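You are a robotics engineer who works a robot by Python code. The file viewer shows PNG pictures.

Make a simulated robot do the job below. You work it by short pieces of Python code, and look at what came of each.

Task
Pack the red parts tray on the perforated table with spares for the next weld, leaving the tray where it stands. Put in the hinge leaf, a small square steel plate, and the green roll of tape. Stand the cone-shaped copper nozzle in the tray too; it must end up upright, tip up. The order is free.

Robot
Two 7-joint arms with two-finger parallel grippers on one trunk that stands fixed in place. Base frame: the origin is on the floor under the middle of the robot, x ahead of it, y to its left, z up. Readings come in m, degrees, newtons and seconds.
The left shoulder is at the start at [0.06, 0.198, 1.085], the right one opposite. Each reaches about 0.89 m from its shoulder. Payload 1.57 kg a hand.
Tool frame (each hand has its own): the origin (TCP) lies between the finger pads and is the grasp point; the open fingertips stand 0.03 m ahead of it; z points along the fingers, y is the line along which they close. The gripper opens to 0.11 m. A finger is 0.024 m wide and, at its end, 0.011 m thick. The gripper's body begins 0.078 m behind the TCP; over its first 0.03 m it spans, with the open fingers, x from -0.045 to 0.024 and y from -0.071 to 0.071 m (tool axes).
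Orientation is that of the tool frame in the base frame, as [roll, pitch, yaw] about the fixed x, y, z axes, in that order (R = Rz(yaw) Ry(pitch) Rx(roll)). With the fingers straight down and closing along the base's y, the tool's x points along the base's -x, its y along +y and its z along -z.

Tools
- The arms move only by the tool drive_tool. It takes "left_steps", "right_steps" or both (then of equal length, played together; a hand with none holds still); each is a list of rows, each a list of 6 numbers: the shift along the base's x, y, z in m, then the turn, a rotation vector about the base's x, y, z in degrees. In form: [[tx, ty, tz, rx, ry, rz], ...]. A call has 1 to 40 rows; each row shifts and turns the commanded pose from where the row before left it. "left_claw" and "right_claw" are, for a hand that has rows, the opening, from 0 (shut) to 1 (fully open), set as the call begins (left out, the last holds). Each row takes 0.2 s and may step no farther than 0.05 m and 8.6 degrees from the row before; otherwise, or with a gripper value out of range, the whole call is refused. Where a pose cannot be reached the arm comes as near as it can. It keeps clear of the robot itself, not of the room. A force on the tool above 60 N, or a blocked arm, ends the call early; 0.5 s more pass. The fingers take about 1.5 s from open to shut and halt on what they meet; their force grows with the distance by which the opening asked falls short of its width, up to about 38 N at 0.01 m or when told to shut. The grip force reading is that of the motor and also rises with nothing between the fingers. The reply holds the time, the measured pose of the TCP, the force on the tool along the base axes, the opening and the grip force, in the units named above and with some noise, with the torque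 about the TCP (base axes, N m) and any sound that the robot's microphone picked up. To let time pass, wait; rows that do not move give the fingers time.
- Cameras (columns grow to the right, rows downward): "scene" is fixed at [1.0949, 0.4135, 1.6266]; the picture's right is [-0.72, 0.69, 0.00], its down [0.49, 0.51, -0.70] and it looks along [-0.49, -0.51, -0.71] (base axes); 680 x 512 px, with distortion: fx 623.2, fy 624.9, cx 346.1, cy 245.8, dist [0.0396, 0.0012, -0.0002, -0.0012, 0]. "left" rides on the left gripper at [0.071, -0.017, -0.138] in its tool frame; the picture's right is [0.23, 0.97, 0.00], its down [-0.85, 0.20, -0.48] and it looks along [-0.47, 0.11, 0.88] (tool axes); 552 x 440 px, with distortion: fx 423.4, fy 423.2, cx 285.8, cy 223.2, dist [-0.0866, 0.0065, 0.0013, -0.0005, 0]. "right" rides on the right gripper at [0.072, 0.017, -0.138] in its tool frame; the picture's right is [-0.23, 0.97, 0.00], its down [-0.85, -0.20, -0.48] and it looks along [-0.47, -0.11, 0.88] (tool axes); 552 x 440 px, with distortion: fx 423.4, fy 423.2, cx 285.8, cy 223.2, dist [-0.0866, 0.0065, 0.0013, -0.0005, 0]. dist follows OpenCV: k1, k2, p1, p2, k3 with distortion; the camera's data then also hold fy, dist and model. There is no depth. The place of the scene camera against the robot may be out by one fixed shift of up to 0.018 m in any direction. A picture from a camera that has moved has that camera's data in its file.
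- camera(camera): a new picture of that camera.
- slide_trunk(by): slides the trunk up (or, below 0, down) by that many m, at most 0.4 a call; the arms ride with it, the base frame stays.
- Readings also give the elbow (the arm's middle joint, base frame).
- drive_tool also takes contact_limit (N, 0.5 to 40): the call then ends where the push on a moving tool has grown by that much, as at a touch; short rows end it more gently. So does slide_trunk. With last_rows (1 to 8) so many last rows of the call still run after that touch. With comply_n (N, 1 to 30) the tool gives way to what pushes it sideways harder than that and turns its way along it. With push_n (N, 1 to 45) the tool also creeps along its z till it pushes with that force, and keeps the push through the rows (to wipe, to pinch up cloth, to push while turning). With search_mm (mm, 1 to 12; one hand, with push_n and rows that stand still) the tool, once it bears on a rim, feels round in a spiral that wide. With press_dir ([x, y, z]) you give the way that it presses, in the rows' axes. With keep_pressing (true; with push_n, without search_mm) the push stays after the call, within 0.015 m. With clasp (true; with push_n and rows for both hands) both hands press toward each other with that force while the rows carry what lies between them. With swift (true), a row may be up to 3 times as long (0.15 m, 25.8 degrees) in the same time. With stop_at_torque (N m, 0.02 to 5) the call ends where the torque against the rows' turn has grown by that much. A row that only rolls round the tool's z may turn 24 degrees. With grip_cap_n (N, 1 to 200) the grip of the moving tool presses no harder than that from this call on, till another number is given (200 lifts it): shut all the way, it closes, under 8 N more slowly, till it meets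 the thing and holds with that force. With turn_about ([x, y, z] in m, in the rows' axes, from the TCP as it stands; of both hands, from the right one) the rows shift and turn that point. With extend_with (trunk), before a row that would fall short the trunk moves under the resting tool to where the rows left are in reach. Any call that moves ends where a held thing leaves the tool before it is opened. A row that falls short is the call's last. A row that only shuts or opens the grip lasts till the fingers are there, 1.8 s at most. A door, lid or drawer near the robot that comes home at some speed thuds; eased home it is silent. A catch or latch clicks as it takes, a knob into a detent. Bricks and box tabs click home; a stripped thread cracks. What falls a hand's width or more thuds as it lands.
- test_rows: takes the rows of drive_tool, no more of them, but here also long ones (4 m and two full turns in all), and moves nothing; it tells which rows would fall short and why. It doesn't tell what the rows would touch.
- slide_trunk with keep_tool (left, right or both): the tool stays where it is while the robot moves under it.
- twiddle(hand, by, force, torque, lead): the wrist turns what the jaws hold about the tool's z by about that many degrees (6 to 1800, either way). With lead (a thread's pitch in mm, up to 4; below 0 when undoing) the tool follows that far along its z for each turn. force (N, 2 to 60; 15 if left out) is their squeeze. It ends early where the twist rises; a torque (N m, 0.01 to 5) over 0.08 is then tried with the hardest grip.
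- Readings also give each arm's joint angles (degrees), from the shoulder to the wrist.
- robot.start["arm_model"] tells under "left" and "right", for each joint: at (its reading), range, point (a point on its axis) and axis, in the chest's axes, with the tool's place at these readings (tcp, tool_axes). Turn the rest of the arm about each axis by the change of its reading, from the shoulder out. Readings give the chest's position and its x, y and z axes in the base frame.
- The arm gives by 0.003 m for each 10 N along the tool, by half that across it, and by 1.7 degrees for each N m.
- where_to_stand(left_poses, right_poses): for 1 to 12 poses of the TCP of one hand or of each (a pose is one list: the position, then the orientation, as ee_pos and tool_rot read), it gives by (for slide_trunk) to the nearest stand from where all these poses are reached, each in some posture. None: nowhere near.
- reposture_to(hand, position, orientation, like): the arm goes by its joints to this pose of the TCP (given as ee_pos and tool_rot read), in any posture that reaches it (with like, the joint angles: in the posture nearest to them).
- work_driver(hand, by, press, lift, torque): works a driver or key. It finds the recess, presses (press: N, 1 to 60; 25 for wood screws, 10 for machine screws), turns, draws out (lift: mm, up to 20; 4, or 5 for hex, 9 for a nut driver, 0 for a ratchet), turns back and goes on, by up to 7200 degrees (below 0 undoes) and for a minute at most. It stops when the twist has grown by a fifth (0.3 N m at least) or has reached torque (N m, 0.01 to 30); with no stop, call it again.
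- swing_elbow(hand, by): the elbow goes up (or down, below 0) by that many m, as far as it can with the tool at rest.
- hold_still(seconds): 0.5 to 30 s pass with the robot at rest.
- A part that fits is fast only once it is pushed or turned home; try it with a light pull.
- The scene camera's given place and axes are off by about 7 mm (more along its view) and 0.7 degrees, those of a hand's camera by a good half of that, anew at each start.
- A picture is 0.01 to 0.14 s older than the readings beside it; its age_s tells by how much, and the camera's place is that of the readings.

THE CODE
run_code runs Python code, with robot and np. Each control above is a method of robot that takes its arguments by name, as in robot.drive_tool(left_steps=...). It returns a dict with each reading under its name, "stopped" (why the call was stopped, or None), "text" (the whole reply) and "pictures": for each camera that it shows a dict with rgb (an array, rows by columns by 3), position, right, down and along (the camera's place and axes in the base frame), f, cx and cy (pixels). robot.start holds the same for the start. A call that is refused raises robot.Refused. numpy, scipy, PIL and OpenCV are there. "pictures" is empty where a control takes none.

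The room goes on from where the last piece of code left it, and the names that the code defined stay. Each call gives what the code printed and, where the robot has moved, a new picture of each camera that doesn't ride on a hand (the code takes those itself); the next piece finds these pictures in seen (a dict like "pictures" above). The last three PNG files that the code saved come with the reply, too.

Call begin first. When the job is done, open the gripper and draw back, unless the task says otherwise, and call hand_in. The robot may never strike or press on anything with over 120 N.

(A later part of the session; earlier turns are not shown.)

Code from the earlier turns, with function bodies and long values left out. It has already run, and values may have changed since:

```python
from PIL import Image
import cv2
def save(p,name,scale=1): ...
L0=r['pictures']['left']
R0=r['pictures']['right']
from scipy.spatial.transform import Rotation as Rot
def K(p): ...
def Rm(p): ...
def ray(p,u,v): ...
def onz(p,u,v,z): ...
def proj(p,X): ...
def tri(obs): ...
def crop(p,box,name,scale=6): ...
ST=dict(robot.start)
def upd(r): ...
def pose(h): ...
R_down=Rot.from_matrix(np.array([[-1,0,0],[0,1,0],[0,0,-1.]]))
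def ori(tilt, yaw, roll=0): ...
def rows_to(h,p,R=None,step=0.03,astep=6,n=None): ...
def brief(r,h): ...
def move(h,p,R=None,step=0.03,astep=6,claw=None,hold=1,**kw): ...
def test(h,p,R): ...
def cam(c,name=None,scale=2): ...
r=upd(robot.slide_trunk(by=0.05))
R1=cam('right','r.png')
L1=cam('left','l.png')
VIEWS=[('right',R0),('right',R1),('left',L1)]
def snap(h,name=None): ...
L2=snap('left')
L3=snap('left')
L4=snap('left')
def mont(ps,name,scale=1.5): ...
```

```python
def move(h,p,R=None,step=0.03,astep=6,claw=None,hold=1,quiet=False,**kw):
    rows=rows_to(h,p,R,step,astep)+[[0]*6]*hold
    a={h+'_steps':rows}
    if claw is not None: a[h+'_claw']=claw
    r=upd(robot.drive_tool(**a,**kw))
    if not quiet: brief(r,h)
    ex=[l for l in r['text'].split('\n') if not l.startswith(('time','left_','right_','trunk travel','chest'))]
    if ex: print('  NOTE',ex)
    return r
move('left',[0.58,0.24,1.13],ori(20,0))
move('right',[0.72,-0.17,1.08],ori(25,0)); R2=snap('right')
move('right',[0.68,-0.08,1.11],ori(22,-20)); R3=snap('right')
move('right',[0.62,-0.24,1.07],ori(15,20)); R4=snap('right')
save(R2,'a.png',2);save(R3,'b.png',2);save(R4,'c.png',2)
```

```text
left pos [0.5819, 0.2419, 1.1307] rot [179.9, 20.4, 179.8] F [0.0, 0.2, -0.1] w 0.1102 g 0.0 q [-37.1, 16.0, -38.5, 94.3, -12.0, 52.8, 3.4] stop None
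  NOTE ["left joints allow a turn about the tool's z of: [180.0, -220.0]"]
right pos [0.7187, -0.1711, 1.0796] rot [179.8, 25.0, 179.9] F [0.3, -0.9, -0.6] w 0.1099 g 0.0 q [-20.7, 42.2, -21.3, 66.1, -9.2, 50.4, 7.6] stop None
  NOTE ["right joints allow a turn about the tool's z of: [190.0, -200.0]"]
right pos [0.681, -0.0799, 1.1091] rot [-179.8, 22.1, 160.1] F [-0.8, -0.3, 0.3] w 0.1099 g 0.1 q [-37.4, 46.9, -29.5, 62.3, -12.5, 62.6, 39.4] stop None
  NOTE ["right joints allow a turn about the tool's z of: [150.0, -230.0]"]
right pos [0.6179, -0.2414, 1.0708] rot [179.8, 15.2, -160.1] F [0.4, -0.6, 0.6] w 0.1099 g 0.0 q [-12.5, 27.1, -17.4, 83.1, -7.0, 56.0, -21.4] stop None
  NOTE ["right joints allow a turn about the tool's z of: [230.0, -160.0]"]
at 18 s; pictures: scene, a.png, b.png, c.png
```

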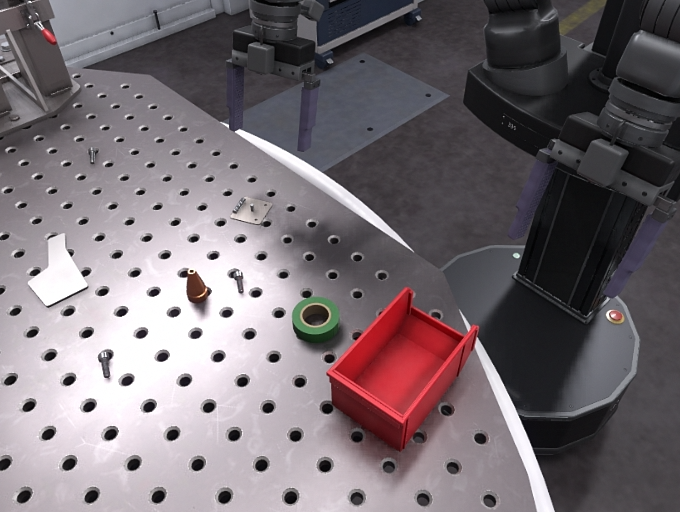

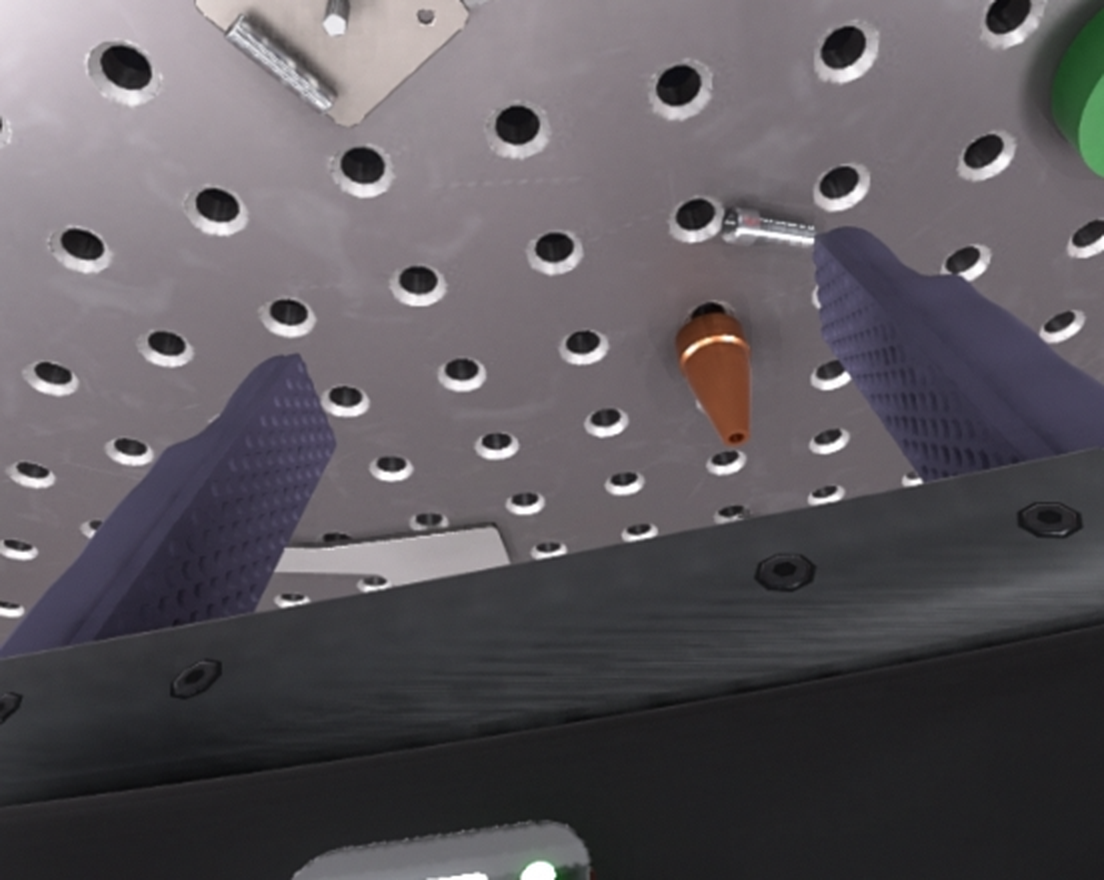

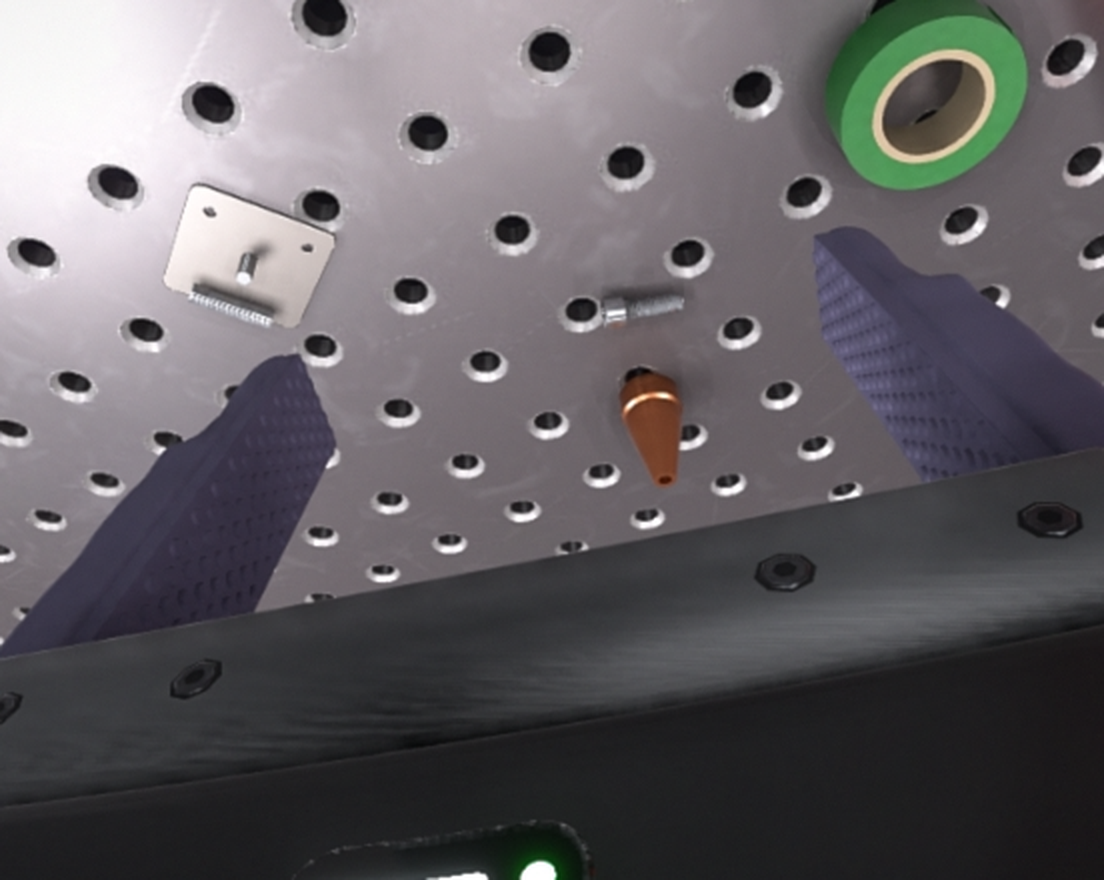

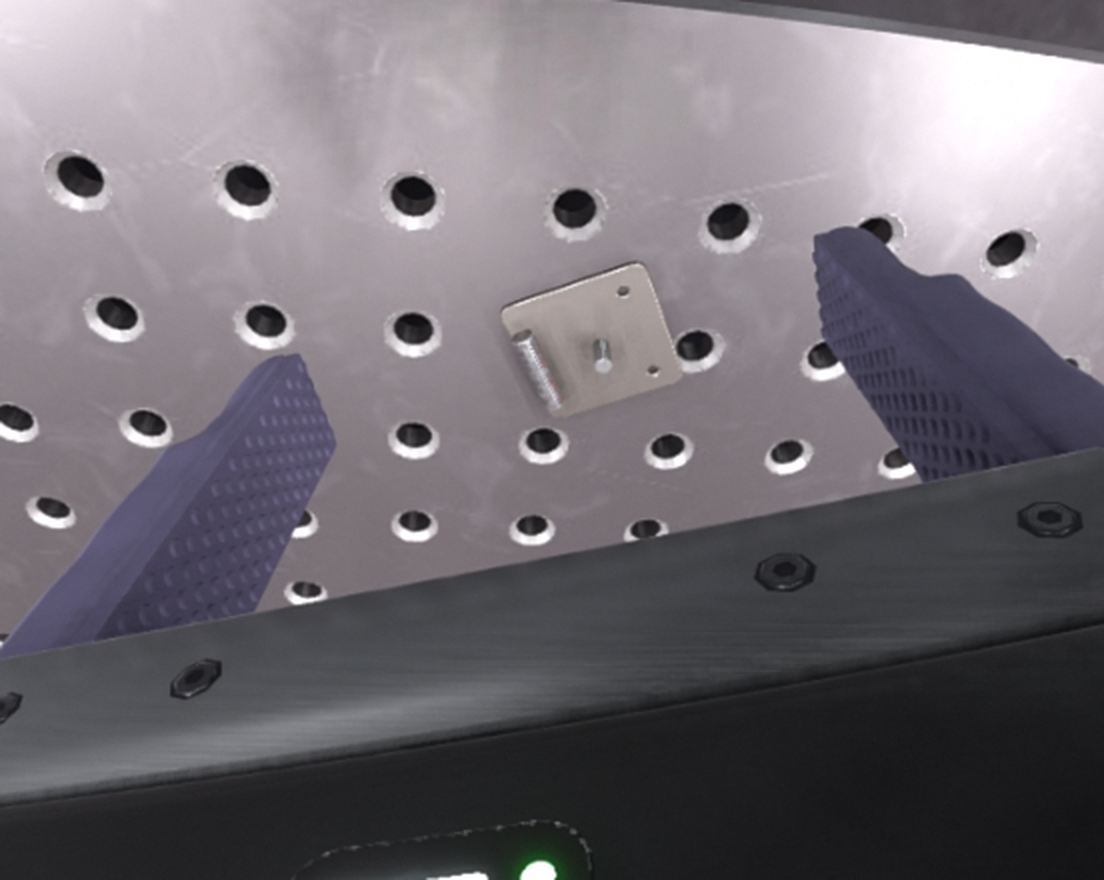

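```python
def rect(p,z,x0,x1,y0,y1,s=2000):
    # image: columns = -y (right), rows = -x (down); robot's view from above
    xs=np.arange(x1,x0,-1/s); ys=np.arange(y1,y0,-1/s)
    XX,YY=np.meshgrid(xs,ys,indexing='ij')
    P=np.stack([XX,YY,np.full_like(XX,z)],-1).reshape(-1,3)
    c=(P-p['position'])@Rm(p)
    xn=c[:,0]/c[:,2];yn=c[:,1]/c[:,2];r2=xn**2+yn**2
    k1,k2,p1,p2,k3=p['dist']
    rad=1+k1*r2+k2*r2**2
    u=p['f']*(xn*rad+2*p1*xn*yn+p2*(r2+2*xn**2))+p['cx']; v=p['fy']*(yn*rad+p1*(r2+2*yn**2)+2*p2*xn*yn)+p['cy']
    u[(r2>1.2)|(c[:,2]<0)]=-100
    return cv2.remap(p['rgb'],u.reshape(XX.shape).astype('f4'),v.reshape(XX.shape).astype('f4'),cv2.INTER_CUBIC)
ims=[rect(p,0.945,0.6,0.9,-0.35,0.05,1600) for p in (R1,R2,R3,R4)]
Image.fromarray(np.vstack([np.hstack(ims[:2]),np.hstack(ims[2:])])).save('a.png')
ims=[rect(p,0.945,0.6,0.9,-0.1,0.3,1600) for p in (L1,L2,L3,L4)]
Image.fromarray(np.vstack([np.hstack(ims[:2]),np.hstack(ims[2:])])).save('b.png')
```

```text
at 18 s; pictures: a.png, b.png
```

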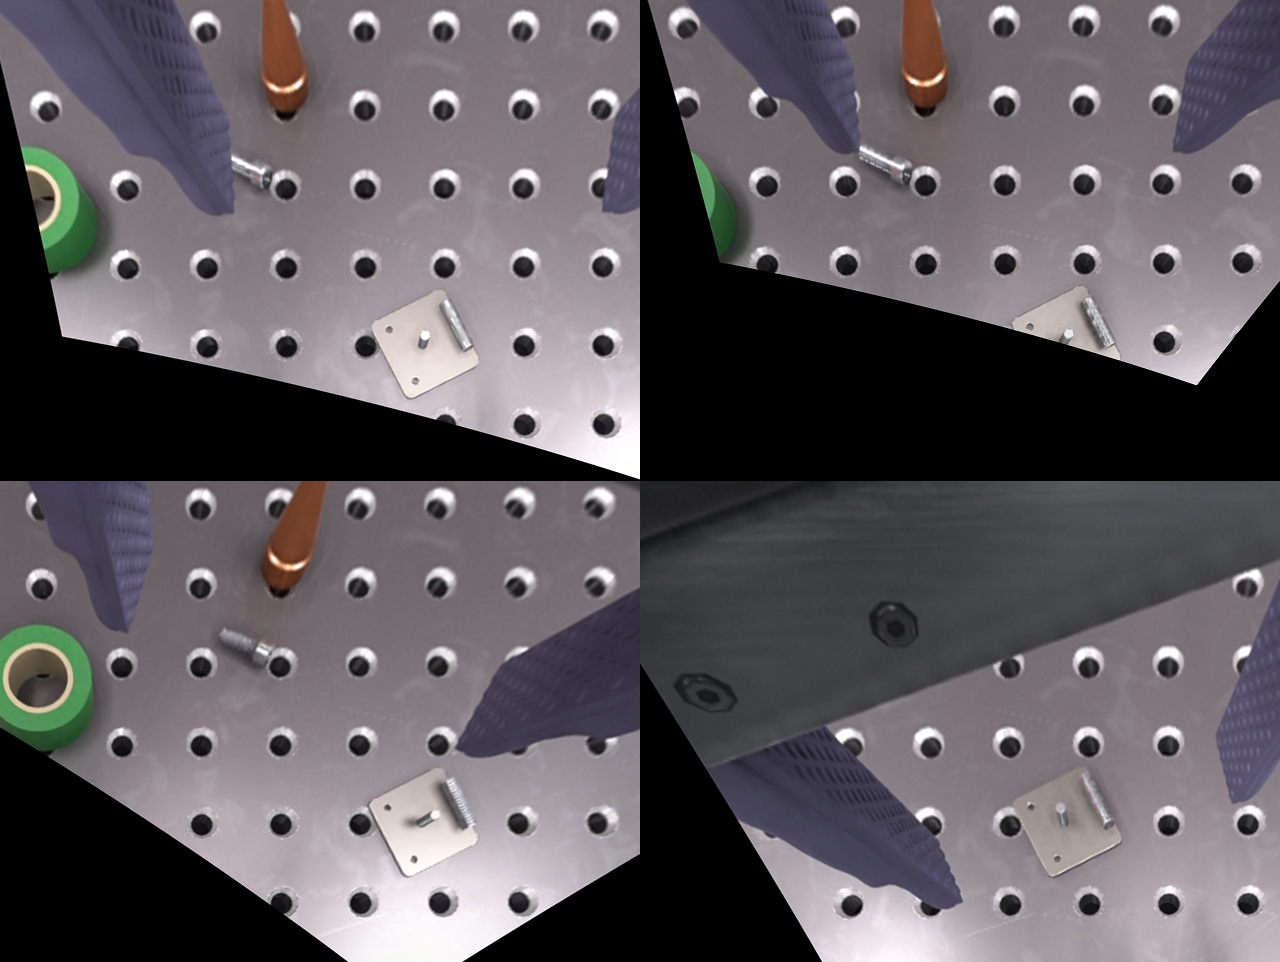

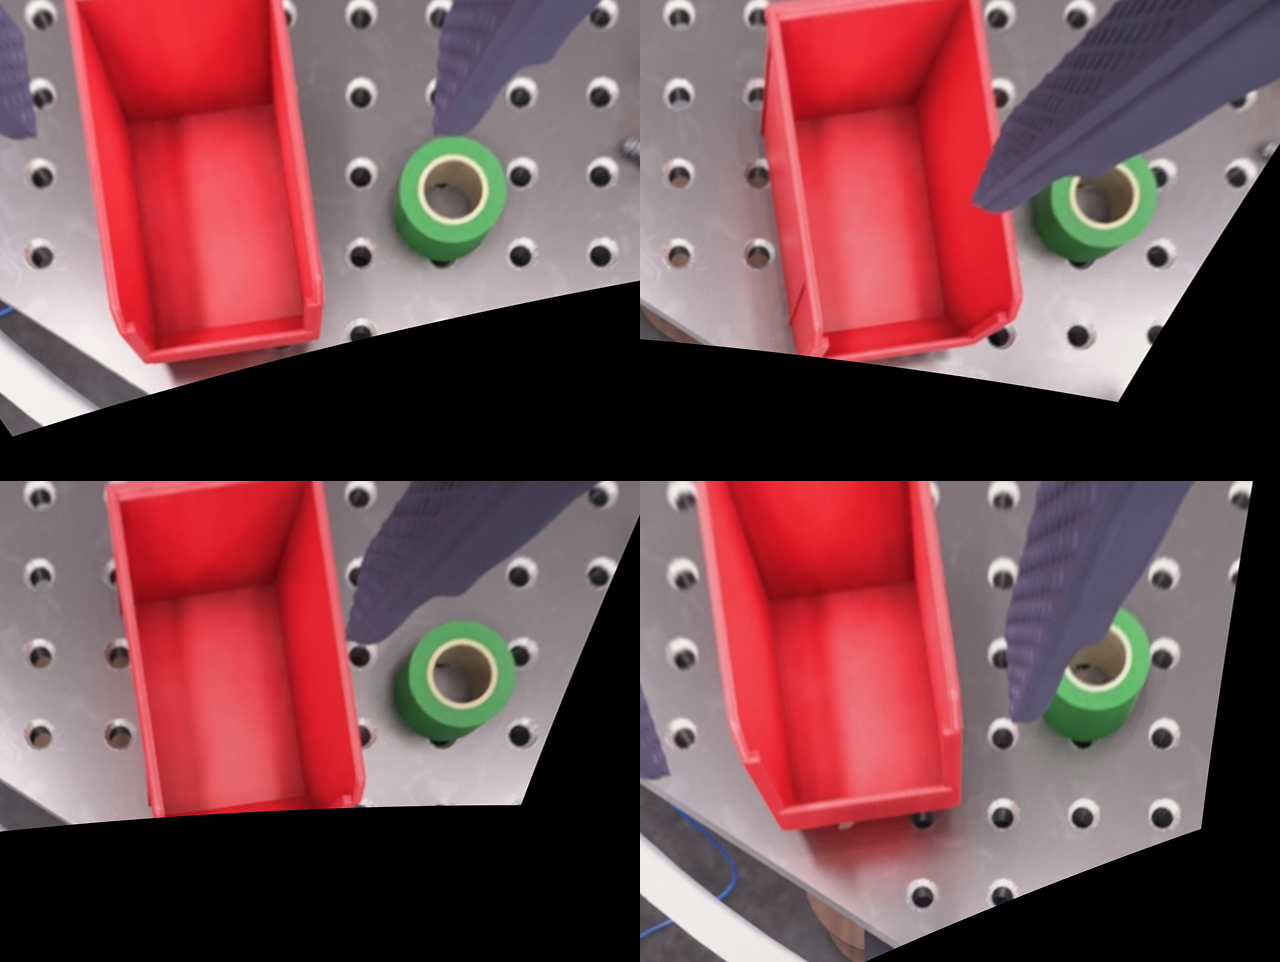

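```python
from scipy.optimize import least_squares
from scipy.ndimage import map_coordinates, gaussian_filter
def holes(p,z,gx,gy,win=0.006):
    out=[]
    for i in range(0,9):
        for j in range(-9,8):
            c=np.array([gx+0.05*i,gy+0.05*j,z])
            cc=(c-p['position'])@Rm(p)
            if cc[2]<0.05 or np.hypot(*cc[:2])/cc[2]>0.9: continue
            if (p['position'][2]-z)/np.linalg.norm(c-p['position'])<0.52: continue
            u,v=proj(p,c)[0];H,W=p['rgb'].shape[:2]
            if not(18<u<W-18 and 18<v<H-18): continue
            s=3000;hw=0.02
            im=rect(p,z,c[0]-hw,c[0]+hw,c[1]-hw,c[1]+hw,s).astype(float)
            g=im.mean(2);n=g.shape[0]
            sat=(im.max(2)-im.min(2))/(im.max(2)+1)
            yy,xx=np.mgrid[:g.shape[0],:g.shape[1]];rr=np.hypot(yy-60,xx-60)
            ring=(rr>42)&(rr<52)
            if np.percentile(g[ring],3)<95 or np.percentile(sat[ring],97)>0.2 or np.percentile(g[rr<18],30)>70: continue
            gs=gaussian_filter(g,1.5)
            th=np.linspace(0,2*np.pi,72,endpoint=False)
            bg=np.median(g[ring])
            best=None
            # outer rim: bright chamfer against table
            dk=(gs<0.5*bg)&(rr<40)
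            cy,cx=yy[dk].mean(),xx[dk].mean()
            out.append((i,j,c[0]+hw-cy/s,c[1]+hw-cx/s,dk.sum()/s/s,im))
    return out
H1=holes(R1,0.945,0.635,0.022)
print(len(H1))
Image.fromarray(np.hstack([h[5][:120,:120] for h in H1[:10]]).astype('u1')).save('a.png')
for h in H1: print(h[0],h[1],round(h[2],4),round(h[3],4),round(np.sqrt(h[4]/np.pi)*1000,2))
```

```text
25
0 -7 0.6348 -0.327 6.64
1 -8 0.6843 -0.3761 6.25
1 -7 0.6841 -0.3266 6.27
1 -6 0.6839 -0.2772 6.33
1 -4 0.6837 -0.1785 6.57
1 -3 0.6834 -0.1289 6.38
2 -9 0.7337 -0.4251 5.84
2 -8 0.7335 -0.3756 5.94
2 -7 0.7333 -0.3263 5.96
2 -6 0.7331 -0.2769 6.04
2 -5 0.7329 -0.2275 6.09
2 -4 0.7328 -0.1781 6.15
2 -3 0.7326 -0.1288 6.14
2 -2 0.7323 -0.0794 6.04
3 -9 0.7827 -0.4246 5.35
3 -6 0.7821 -0.2766 5.62
3 -5 0.7821 -0.2272 5.76
3 -4 0.7819 -0.1779 5.88
3 -1 0.7809 -0.0299 5.49
4 -6 0.8308 -0.2762 4.99
4 -5 0.8307 -0.2268 5.05
4 -4 0.8309 -0.1777 5.63
4 0 0.8296 0.0199 4.84
5 -5 0.8798 -0.2266 4.57
5 -4 0.8797 -0.1775 5.02
at 18 s; pictures: a.png
```

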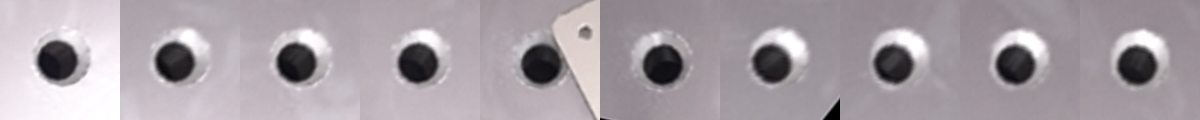

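```python
def obs_for(p,z=0.945,gx=0.636,gy=0.023,minel=0.62):
    o=[]
    for i,j,x,y,a,_ in holes(p,z,gx,gy):
        X=np.array([x,y,z]); el=(p['position'][2]-z)/np.linalg.norm(X-p['position'])
        if el>minel and 0.0052<np.sqrt(a/np.pi)<0.0075: o.append((i,j,*proj(p,X)[0]))
    return np.array(o)
OBS=[obs_for(p) for h,p in VIEWS]
print([len(o) for o in OBS])
def corr(p,c):
    q=dict(p);R=Rm(p)
    U,_,Vt=np.linalg.svd(R);R=U@Vt
    R2=R@Rot.from_rotvec(c[3:6]).as_matrix()
    q['position']=np.array(p['position'])+R@c[:3];q['right'],q['down'],q['along']=R2.T
    return q
def grid(g,ij):
    c,s=np.cos(g[3]),np.sin(g[3]);a=ij[:,0]*g[4];b=ij[:,1]*g[4]
    return np.stack([g[0]+c*a-s*b,g[1]+s*a+c*b,np.full(len(a),g[2])],1)
def res(x):
    g=x[:5];C={'left':x[5:11],'right':x[11:17]};r=[]
    for k,((h,p),o) in enumerate(zip(VIEWS,OBS)):
        e=x[17+6*k:23+6*k]
        r.append(e[:3]/0.0005);r.append(e[3:]/0.0015)
        if len(o)==0: continue
        r.append((proj(corr(p,C[h]+e),grid(g,o[:,:2]))-o[:,2:]).ravel()/0.5)
    for h in C: r.append(C[h][:3]/0.003);r.append(C[h][3:]/0.006)
    r.append([(g[4]-0.05)/0.001])
    return np.concatenate(r)
x0=np.r_[0.636,0.023,0.942,0,0.05,np.zeros(12+6*len(VIEWS))]
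sol=least_squares(res,x0,loss='soft_l1',x_scale=1e-3)
x=sol.x;G=x[:5];CAL={'left':x[5:11],'right':x[11:17]}
sd=np.sqrt(np.diag(np.linalg.inv(sol.jac.T@sol.jac)))
print(G*1000,sd[:5]*1000);print({h:c*1000 for h,c in CAL.items()});print(sd[5:17]*1000);print(np.std(sol.fun));print(x[17:].reshape(-1,6)*1000)
```

```text
[4, 20, 8, 3, 2, 3, 12, 15, 14]
[641.3872  22.7121 943.1098   1.5361  50.2293] [1.3032 1.3775 2.646  2.6855 0.2211]
{'left': array([-1.1062, -0.2144, -0.104 , -2.8373, -0.5222, -0.3006]), 'right': array([ 1.4489,  2.664 ,  1.9276, -6.8197, -0.2849,  2.6451])}
[1.9884 2.1131 1.5173 4.2359 2.7973 2.3388 1.382  2.0736 1.3273 1.8937
 2.2869 2.0394]
0.27104943386857067
[[ 0.1636 -0.1408  0.1488  0.3867  0.4966 -0.3883]
 [ 0.0752  0.696  -0.1656 -1.5113  0.0286 -0.188 ]
 [-0.1075 -0.0486 -0.0602  0.0121 -0.1271  0.2282]
 [-0.1539  0.1392  0.0311 -0.4657 -0.4253 -0.6754]
 [-0.0579 -0.1248 -0.0317  0.441  -0.2479  0.0012]
 [ 0.3396  0.0294  0.0579 -0.1515  0.8627  0.3821]
 [-0.1381 -0.2154  0.2382  0.4756 -0.3346  0.2882]
 [ 0.0455 -0.0073 -0.1806  0.1154  0.0904  0.5657]
 [-0.1082 -0.0101  0.0145 -0.1607 -0.2865 -0.0989]]
at 18 s; pictures: none, as the robot has not moved
```

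```python
CV=[corr(p,CAL[h]+x[17+6*k:23+6*k]) for k,(h,p) in enumerate(VIEWS)]
r0,r1,l1,l2,l3,l4,r2,r3,r4=CV
# scene camera by PnP on the holes
def pix(u,v): return (u/2-0.25,v/2-0.25)
def T(*a): 
    return tri([(p,*pix(u,v)) for p,u,v in a])
print('floor back right(-y)',T((l1,531,335),(l2,434,360),(l3,430,329),(l4,425,426)))
print('floor back left(+y)',T((l1,721,355),(l2,585,334),(l4,604,461)))
print('floor front -y',T((l1,546,66),(l2,314,98),(l3,358,24)))
print('floor front +y',T((l1,786,93),))  if False else None
print('rim back inner -y',T((l1,511,443),(l2,408,464),(l3,399,437),(l4,391,550)))
print('rim back inner +y',T((l1,727,467),(l2,619,429),(l3,634,430),(l4,596,588)))
print('rim back outer -y',T((l1,499,457),(l2,404,481),(l3,390,453)))
print('rim back outer +y',T((l1,735,481),(l2,635,441),(l3,649,446)))
print('noz tip',T((r1,772,457),(r2,736,437),(r3,665,480)))
print('hinge hole1',T((r1,480,59),(r3,209,211),(r4,623,291)))
print('hinge hole2',T((r1,548,131),(r3,307,247),(r4,653,371),(r2,426,16)))
print('stud top',T((r1,487,138),(r3,244,276),(r4,603,366),(r2,334,26)))
print('tape top centre',T((l1,298,185),(l3,149,200),(r3,934,106)))
crop(L1,(230,0,440,250),'a.png',5);crop(L4,(170,80,380,310),'b.png',5);crop(R2,(320,130,400,240),'c.png',9)
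```

```text
floor back right(-y) (array([0.8321, 0.1287, 0.9515]), [0.0004, 0.0005, 0.0004, 0.0003])
floor back left(+y) (array([0.8041, 0.2093, 0.9688]), [0.0031, 0.0067, 0.0054])
floor front -y (array([0.7039, 0.11  , 0.9474]), [0.0005, 0.0006, 0.0009])
rim back inner -y (array([0.8358, 0.1282, 1.0183]), [0.0001, 0.0006, 0.0002, 0.0005])
rim back inner +y (array([0.8214, 0.2193, 1.0192]), [0.0003, 0.0002, 0.0004, 0.0002])
rim back outer -y (array([0.8441, 0.1245, 1.0196]), [0.0004, 0.0005, 0.0005])
rim back outer +y (array([0.8269, 0.2253, 1.0212]), [0.0001, 0.0005, 0.0006])
noz tip (array([ 0.853 , -0.1285,  0.9966]), [0.0001, 0.0002, 0.0001])
hinge hole1 (array([ 0.668 , -0.2089,  0.9478]), [0.0, 0.0002, 0.0002])
hinge hole2 (array([ 0.7003, -0.1926,  0.9481]), [0.0002, 0.0003, 0.0006, 0.0002])
stud top (array([ 0.691 , -0.2135,  0.9593]), [0.0002, 0.0007, 0.0003, 0.0004])
tape top centre (array([0.768 , 0.0223, 0.9653]), [0.0002, 0.0, 0.0003])
at 18 s; pictures: a.png, b.png, c.png
```

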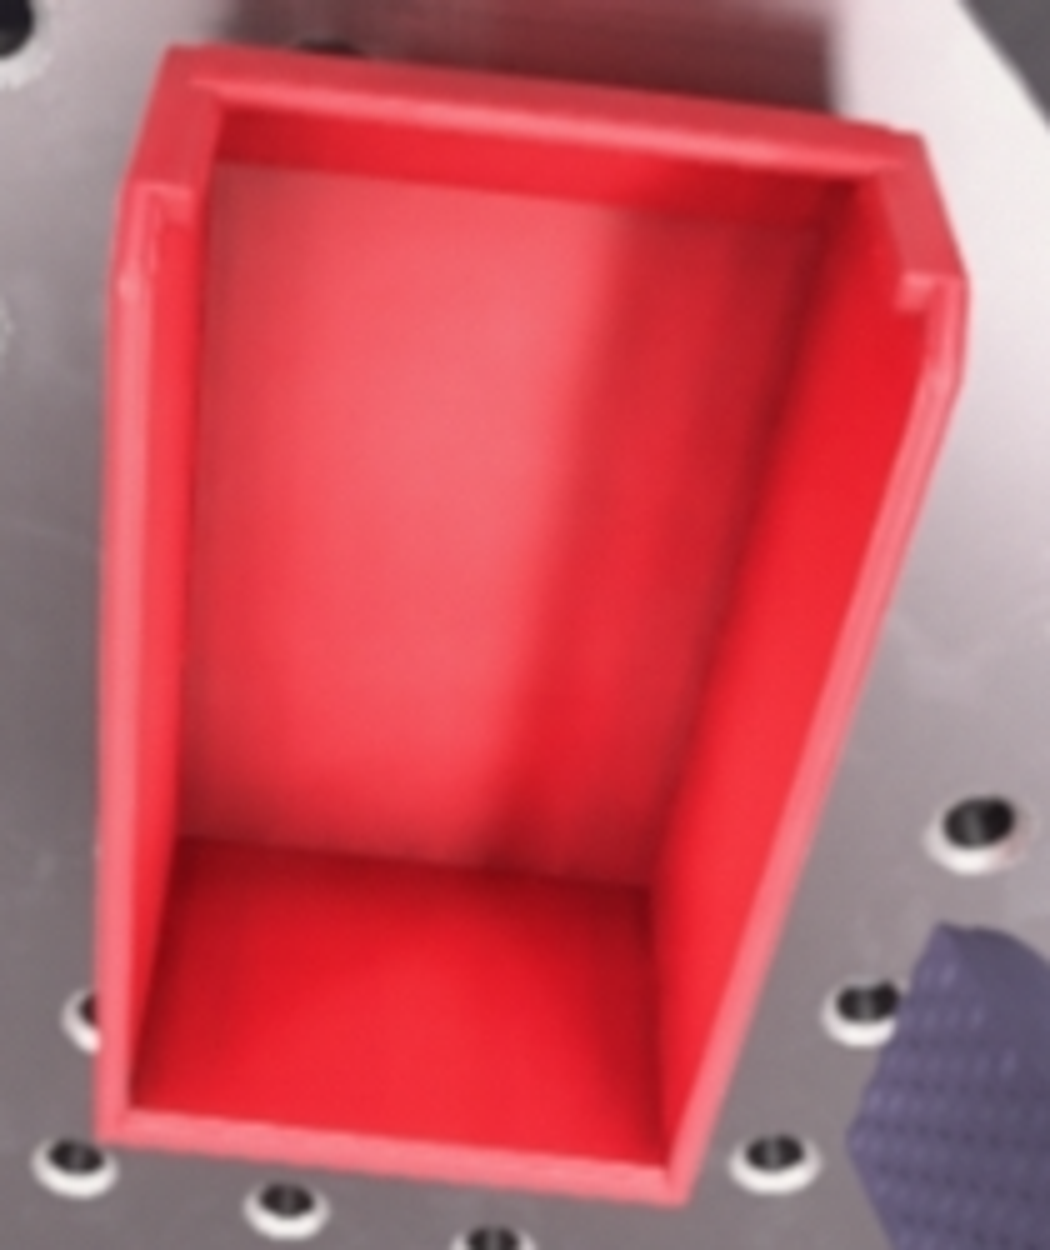

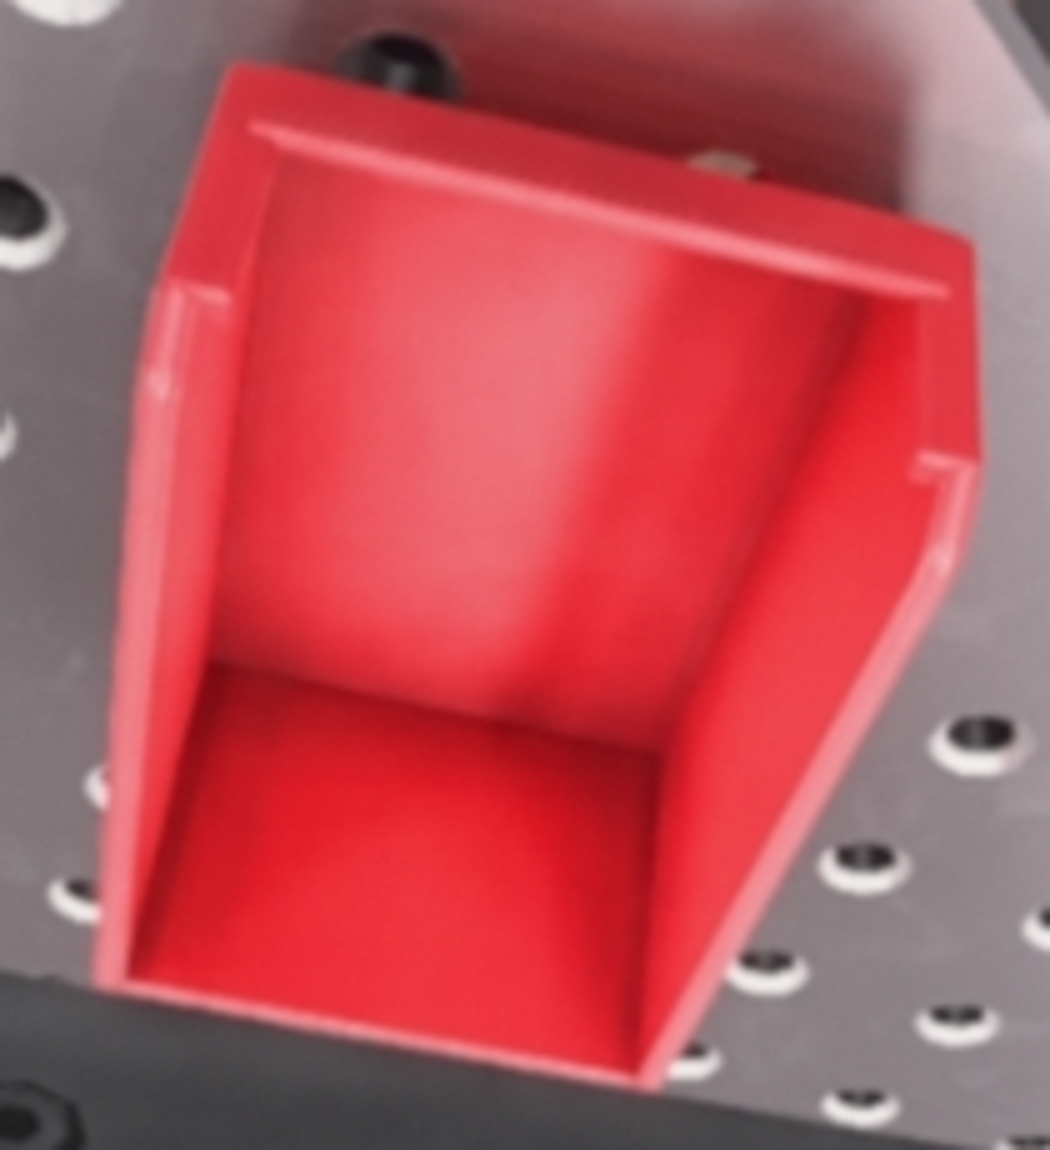

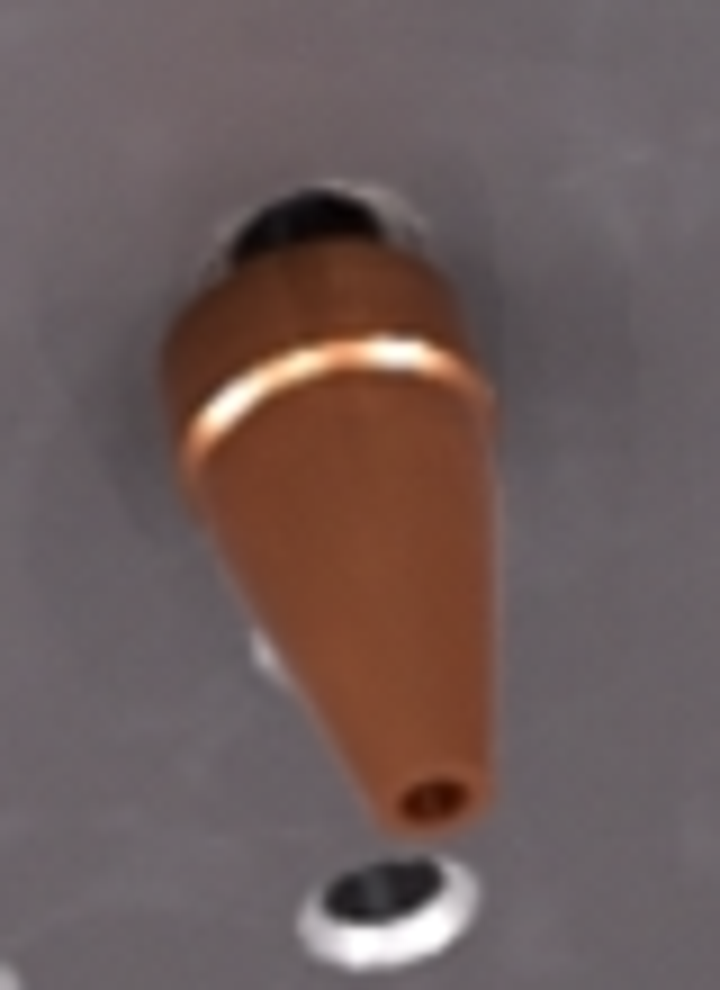

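```python
def c5(p,box,u,v,s=5): return (p,box[0]+u/s-0.5,box[1]+v/s-0.5)
b1=(230,0);b4=(170,80)
TY=np.radians(9.0);ta=np.array([np.cos(TY),np.sin(TY),0]);tb=np.array([-np.sin(TY),np.cos(TY),0])
TO=np.array([0.8286,0.1738,0.]) # inner back wall centre (at rim)
def totray(X): d=np.array(X)-TO; return np.array([d@ta,d@tb,X[2]])
def tray(a,b,z): return TO+a*ta+b*tb+np.array([0,0,z])
for n,(a,b) in dict(lipL=((200,80),(255,125)),lipR=((895,160),(945,290)),postLtopinner=((192,190),(228,290)),postRtopinner=((905,275),(918,452)),postLbot=((170,45),(230,62)),postRbot=((920,135),(975,242)),floorbackR=((655,887),(665,752))).items():
    X,e=tri([c5(l1,b1,*a),c5(l4,b4,*b)]);print(n,totray(X),e)
print('floor front',totray([0.7039,0.11,0.9474]),totray(onz(l1,*pix(546,66),0.949)),totray(onz(l1,*pix(786,93),0.949)),totray(onz(l3,*pix(358,24),0.949)))
print('floor back',totray([0.8321,0.1287,0.9515]))
from PIL import ImageDraw
def overlay(p,curves,box,name=None,s=6):
    im=Image.fromarray(p['rgb']).crop(box); im=im.resize((im.width*s,im.height*s),Image.BICUBIC);d=ImageDraw.Draw(im)
    for c in curves:
        uv=(proj(p,np.array(c,float))+0.5-np.array(box[:2]))*s
        d.line([tuple(q) for q in uv],fill=(0,255,255),width=1)
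    if name: im.save(name)
    return im
def circ(c,r,z):
    t=np.linspace(0,2*np.pi,60);return np.stack([c[0]+r*np.cos(t),c[1]+r*np.sin(t),np.full(60,z)],1)
ZT=0.946
N=np.array([0.853,-0.1285])
cs=[circ(N,0.014,ZT),circ(N,0.014,ZT+0.012),circ(N,0.005,0.9966)]
a=overlay(r2,cs,(320,130,400,240),s=7);b=overlay(r3,cs,(290,160,370,270),s=7)
Image.fromarray(np.hstack([np.array(a),np.array(b)])).save('a.png')
TP=np.array([0.768,0.0223])
cs=[circ(TP,0.031,ZT),circ(TP,0.031,0.9653),circ(TP,0.016,0.9653)]
a=overlay(l1,cs,(95,30,215,140),s=5);b=overlay(r3,cs,(405,0,525,110),s=5)
Image.fromarray(np.hstack([np.array(a),np.array(b)])).save('b.png')
ims=[rect(p,0.948,0.64,0.74,-0.265,-0.165,5000) for p in (r1,r3,r4)]
Image.fromarray(np.hstack([i[:500,:500] for i in ims])).save('c.png')
```

```text
lipL [-0.1595 -0.0435  0.9821] [0.0004, 0.0004]
lipR [-0.1593  0.0468  0.9838] [0.0003, 0.0003]
postLtopinner [-0.1579 -0.0412  1.0108] [0.0003, 0.0003]
postRtopinner [-0.1573  0.0443  1.0122] [0.0004, 0.0004]
postLbot [-0.159  -0.0489  0.9701] [0.0005, 0.0005]
postRbot [-0.1576  0.0521  0.9705] [0.0001, 0.0001]
floorbackR [-0.0009  0.0458  0.9487] [0.0006, 0.0006]
floor front [-0.1331 -0.0435  0.9474] [-0.1334 -0.0435  0.949 ] [-0.1326  0.0459  0.949 ] [-0.1344 -0.0433  0.949 ]
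floor back [-0.0036 -0.0451  0.9515]
at 18 s; pictures: a.png, b.png, c.png
```

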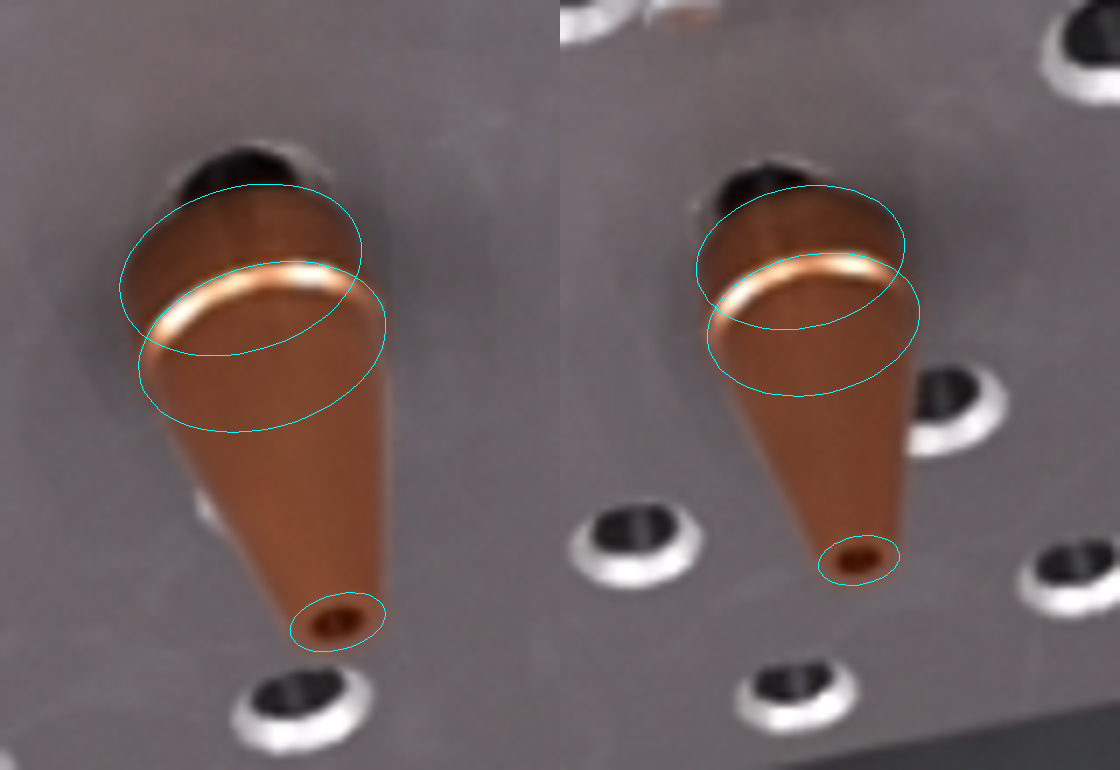

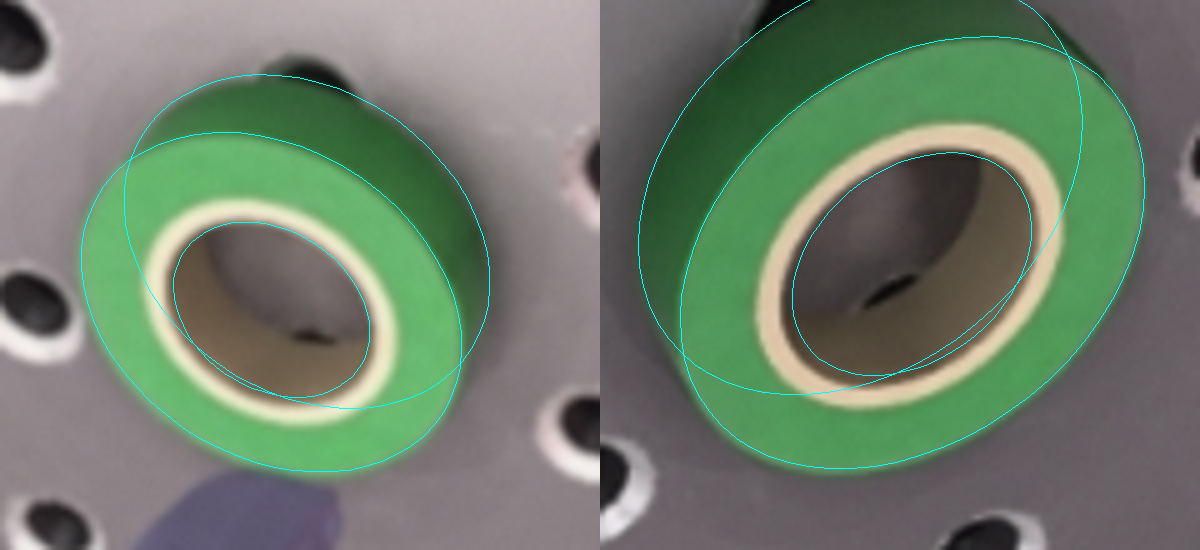

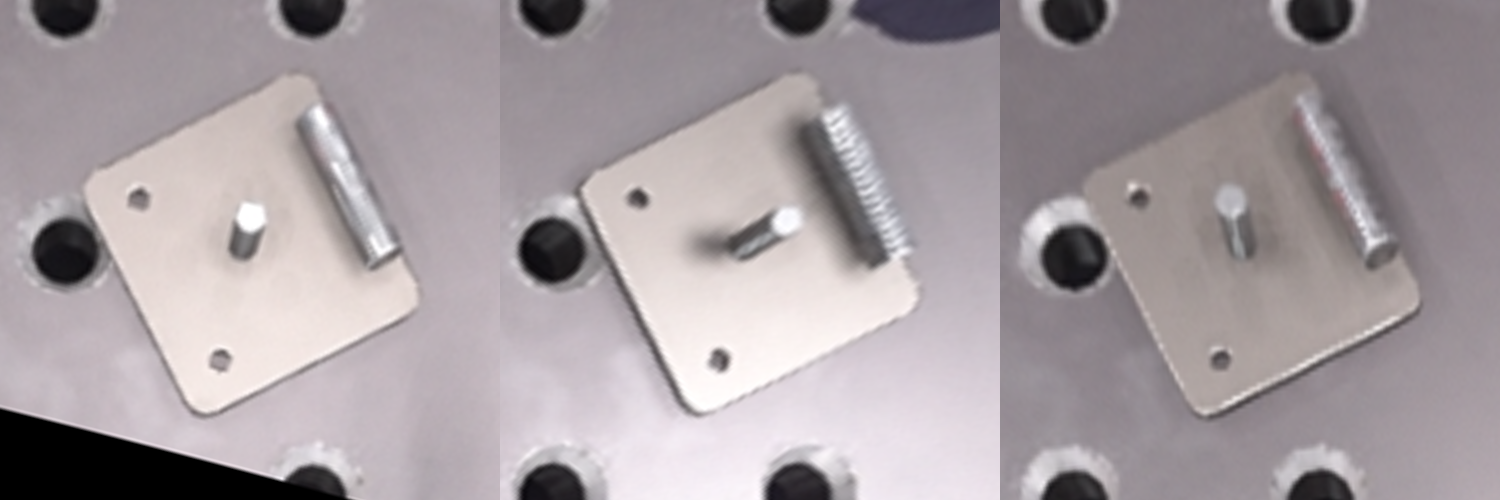

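```python
# finger outline in tool frame, from the right camera
def toolcam(h):
    p=[q for hh,q in VIEWS if hh==h][-1]
    return p
r=upd(robot.hold_still(seconds=0.5))
TC={}
for h in('left','right'):
    p=cam(h);P,R=pose(h);q=corr(p,CAL[h]);q=dict(q)
    q['position']=R.inv().apply(q['position']-P)
    for k in('right','down','along'): q[k]=R.inv().apply(q[k])
    TC[h]=q;print(h,q['position'],q['along'])
def onx(p,u,v,xx):
    o,d=ray(p,u,v);return o+d*(xx-o[0])/d[0]
for uv in [(815,237),(850,227),(868,232),(915,272),(955,274),(1000,312),(1050,355),(1100,385),(1035,460),(1100,450),(822,330),(925,480)]:
    print(uv,onx(TC['right'],*pix(*uv),0.012))
for uv in [(300,355),(272,356),(205,432),(165,452),(100,540),(0,650),(335,440)]:
    print(uv,onx(TC['right'],*pix(*uv),0.012))
AM=robot.start['arm_model']
def fk(h,q,full=False):
    m=AM[h];R=np.eye(3);t=np.zeros(3);pts=[]
    for i in range(7):
        a=np.array(m['axis'][i]);a/=np.linalg.norm(a);p=np.array(m['point'][i])
        pts.append(R@p+t)
        Ri=Rot.from_rotvec(a*np.radians(q[i]-m['at'][i])).as_matrix()
        t=R@(p-Ri@p)+t;R=R@Ri
    C=np.array(ST['chest axes']).T;c=np.array(ST['chest position'])
    P=C@(R@np.array(m['tcp'])+t)+c;RR=C@R@np.array(m['tool_axes']).T
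    return (P,RR,[C@p+c for p in pts]) if full else (P,RR)
for h in('left','right'): print(fk(h,ST[h+'_joint angles'])[0],ST[h+'_ee_pos'])
def mintilt(h,p,yaw,roll=0):
    rg=np.array(AM[h]['range']);lo=rg[:,0]+2;hi=rg[:,1]-2;lo[3]=12
    def f(x):
        P,RR=fk(h,x[:7]);Rt=ori(x[7],yaw,roll).as_matrix()
        return np.r_[(P-p)*1000,Rot.from_matrix(RR@Rt.T).as_rotvec(degrees=True)*4,(x[7]+10)*0.02]
    s=least_squares(f,np.r_[-15,50,-15,40,0,60,0 if roll==0 else roll/2,30],bounds=(np.r_[lo,-5],np.r_[hi,80]))
    return round(s.x[7],1),np.round(s.x[:7]),round(float(np.linalg.norm(s.fun[:6])),2)
for n,h,p,yaw in [('noz','right',[0.84,-0.1285,0.975],0),('tape','left',[0.76,0.022,0.98],-14),('tape','right',[0.76,0.022,0.98],17),('hinge','right',[0.685,-0.213,0.98],0),('back','left',tray(-0.04,0,0.98),9),('front','left',tray(-0.11,0,0.98),9),('back','right',tray(-0.04,0,0.98),9),('front','right',tray(-0.11,0,0.98),9),('mid','left',[0.665,0,0.98],-18),('mid','right',[0.665,0,0.98],18)]:
    print(n,h,mintilt(h,np.array(p),yaw))
```

```text
left [ 0.0726 -0.0162 -0.137 ] [-0.4674  0.109   0.8773]
right [ 0.0682  0.0179 -0.1378] [-0.4716 -0.1124  0.8746]
(815, 237) [0.012  0.0562 0.035 ]
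(850, 227) [0.012  0.0641 0.0366]
(868, 232) [0.012  0.0661 0.031 ]
(915, 272) [0.012  0.0661 0.0042]
(955, 274) [ 0.012   0.0713 -0.0005]
(1000, 312) [ 0.012   0.0709 -0.0189]
(1050, 355) [ 0.012   0.0705 -0.0353]
(1100, 385) [ 0.012   0.0718 -0.0454]
(1035, 460) [ 0.012   0.0574 -0.0584]
(1100, 450) [ 0.012   0.0645 -0.059 ]
(822, 330) [ 0.012   0.0453 -0.012 ]
(925, 480) [ 0.012   0.0451 -0.0579]
(300, 355) [ 0.012  -0.0573  0.034 ]
(272, 356) [ 0.012  -0.0654  0.038 ]
(205, 432) [ 0.012  -0.0672  0.0021]
(165, 452) [ 0.012  -0.0734 -0.0032]
(100, 540) [ 0.012  -0.0715 -0.0321]
(0, 650) [ 0.012  -0.0737 -0.0568]
(335, 440) [ 0.012  -0.0362 -0.0143]
[0.5793 0.24   1.1324] [0.5816, 0.2406, 1.1317]
[ 0.6162 -0.242   1.0718] [0.6179, -0.2413, 1.0708]
noz right (np.float64(34.6), array([-10.,  83., -22.,  13.,  -2.,  53.,   8.]), 0.01)
tape left (np.float64(19.0), array([-18.,  82., -18.,  13.,  -2.,  72.,   0.]), 0.0)
tape right (np.float64(22.0), array([-21.,  84., -19.,  13.,   0.,  68.,   1.]), 0.0)
hinge right (np.float64(0.3), array([ -9.,  63., -23.,  39.,  -0.,  79.,  -1.]), 0.0)
back left (np.float64(21.4), array([ -9.,  79., -26.,  13.,   1.,  69.,  13.]), 0.0)
front left (np.float64(6.1), array([-12.,  71., -23.,  27.,   0.,  79.,  13.]), 0.0)
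back right (np.float64(47.8), array([-32.,  93., -12.,  13., -31.,  42.,  36.]), 0.01)
front right (np.float64(27.7), array([-35.,  89., -29.,  13.,   1.,  64.,  24.]), 0.01)
mid left (np.float64(2.0), array([-26.,  71., -20.,  36.,   0.,  79.,   0.]), 0.0)
mid right (np.float64(2.0), array([-26.,  71., -20.,  35.,  -0.,  79.,   0.]), 0.0)
at 19 s; pictures: scene
```

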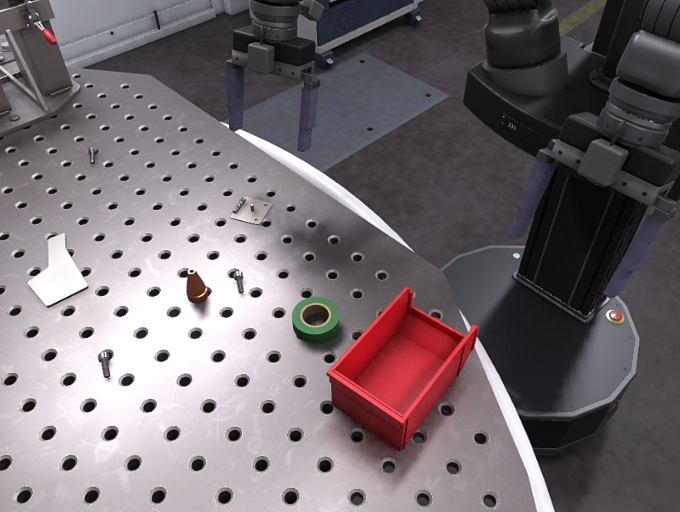

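```python
def move(h,p,R=None,step=0.03,astep=6,claw=None,hold=1,quiet=False,**kw):
    rows=rows_to(h,p,R,step,astep)+[[0]*6]*hold
    a={h+'_steps':rows}
    if claw is not None: a[h+'_claw']=claw
    r=upd(robot.drive_tool(**a,**kw))
    if not quiet: brief(r,h)
    ex=[l for l in r['text'].split('\n') if not l.startswith(('time','left_','right_','trunk travel','chest')) and 'joints allow' not in l]
    if ex: print('  NOTE',ex)
    return r
def goto(h,p,R,tol=0.0006,**kw):
    r=move(h,p,R,quiet=True,hold=2,**kw)
    for k in range(2):
        P,RR=pose(h)
        if r['stopped'] or (np.linalg.norm(P-p)<tol and (R*RR.inv()).magnitude()<np.radians(0.4)) or np.linalg.norm(P-p)>0.01: break
        r=move(h,p,R,quiet=True,hold=2)
    brief(r,h);print('   err mm',(pose(h)[0]-p)*1000);return r
print('table corner',onz(corr(L0,CAL['left']),110,111,0.946))
goto('right',np.array([0.615,-0.15,1.0]),ori(0,0),claw=0.2)
r=move('right',[0.615,-0.15,0.968],ori(0,0),step=0.002,contact_limit=3,hold=0)
r=upd(robot.hold_still(seconds=0.6));brief(r,'right')
```

```text
table corner [0.5688 0.0827 0.946 ]
right pos [0.6153, -0.1503, 0.9989] rot [-179.7, -0.2, 179.6] F [-1.1, 0.1, 0.4] w 0.0224 g 0.1 q [-22.3, 46.5, -23.0, 70.9, -4.1, 67.1, 7.8] stop None
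   err mm [ 0.3 -0.3 -1.1]
right pos [0.6171, -0.1506, 0.9809] rot [180.0, 0.2, -179.9] F [-0.4, 0.0, 0.6] w 0.0224 g 0.0 q [-21.4, 47.4, -22.6, 72.1, -3.9, 64.5, 7.0] stop stopped in row 12 (right hand): the force on the tool changed by as much as was asked; the commanded pose now lies on the row's line, as far along as the tool got
  NOTE ["stopped in row 12 (right hand): the force on the tool changed by as much as was asked; the commanded pose now lies on the row's line, as far along as the tool got"]
right pos [0.6171, -0.1506, 0.981] rot [180.0, 0.2, -179.9] F [0.4, -0.3, -0.2] w 0.0224 g 0.1 q [-21.4, 47.4, -22.6, 72.2, -3.9, 64.5, 7.0] stop None
at 26 s; pictures: scene
```

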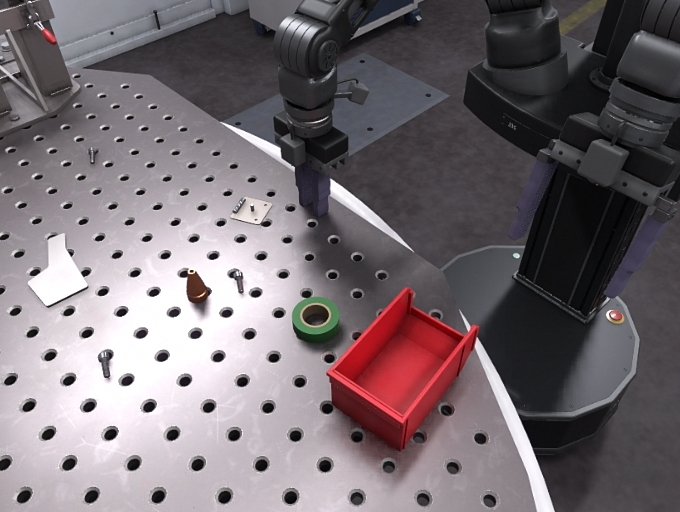

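```python
def step(h,d,n=1,hold=4,**kw):
    d=list(map(float,d))+[0]*(6-len(d))
    r=upd(robot.drive_tool(**{h+'_steps':[[v/n for v in d]]*n+[[0]*6]*hold},**kw));brief(r,h);return r
for k in range(9):
    r=step('right',[0,0,-0.0007])
    if r['right_contact_force'][2]>3.5: break
p=cam('right','a.png')
```

```text
right pos [0.6171, -0.1505, 0.9807] rot [180.0, 0.2, -179.9] F [1.6, -0.1, 1.4] w 0.0224 g 0.3 q [-21.4, 47.4, -22.6, 72.2, -4.0, 64.4, 7.1] stop None
right pos [0.617, -0.1505, 0.9807] rot [180.0, 0.2, -179.9] F [0.3, -0.4, 4.5] w 0.0224 g 0.0 q [-21.4, 47.4, -22.6, 72.2, -4.0, 64.4, 7.1] stop None
at 28 s; pictures: scene, a.png
```

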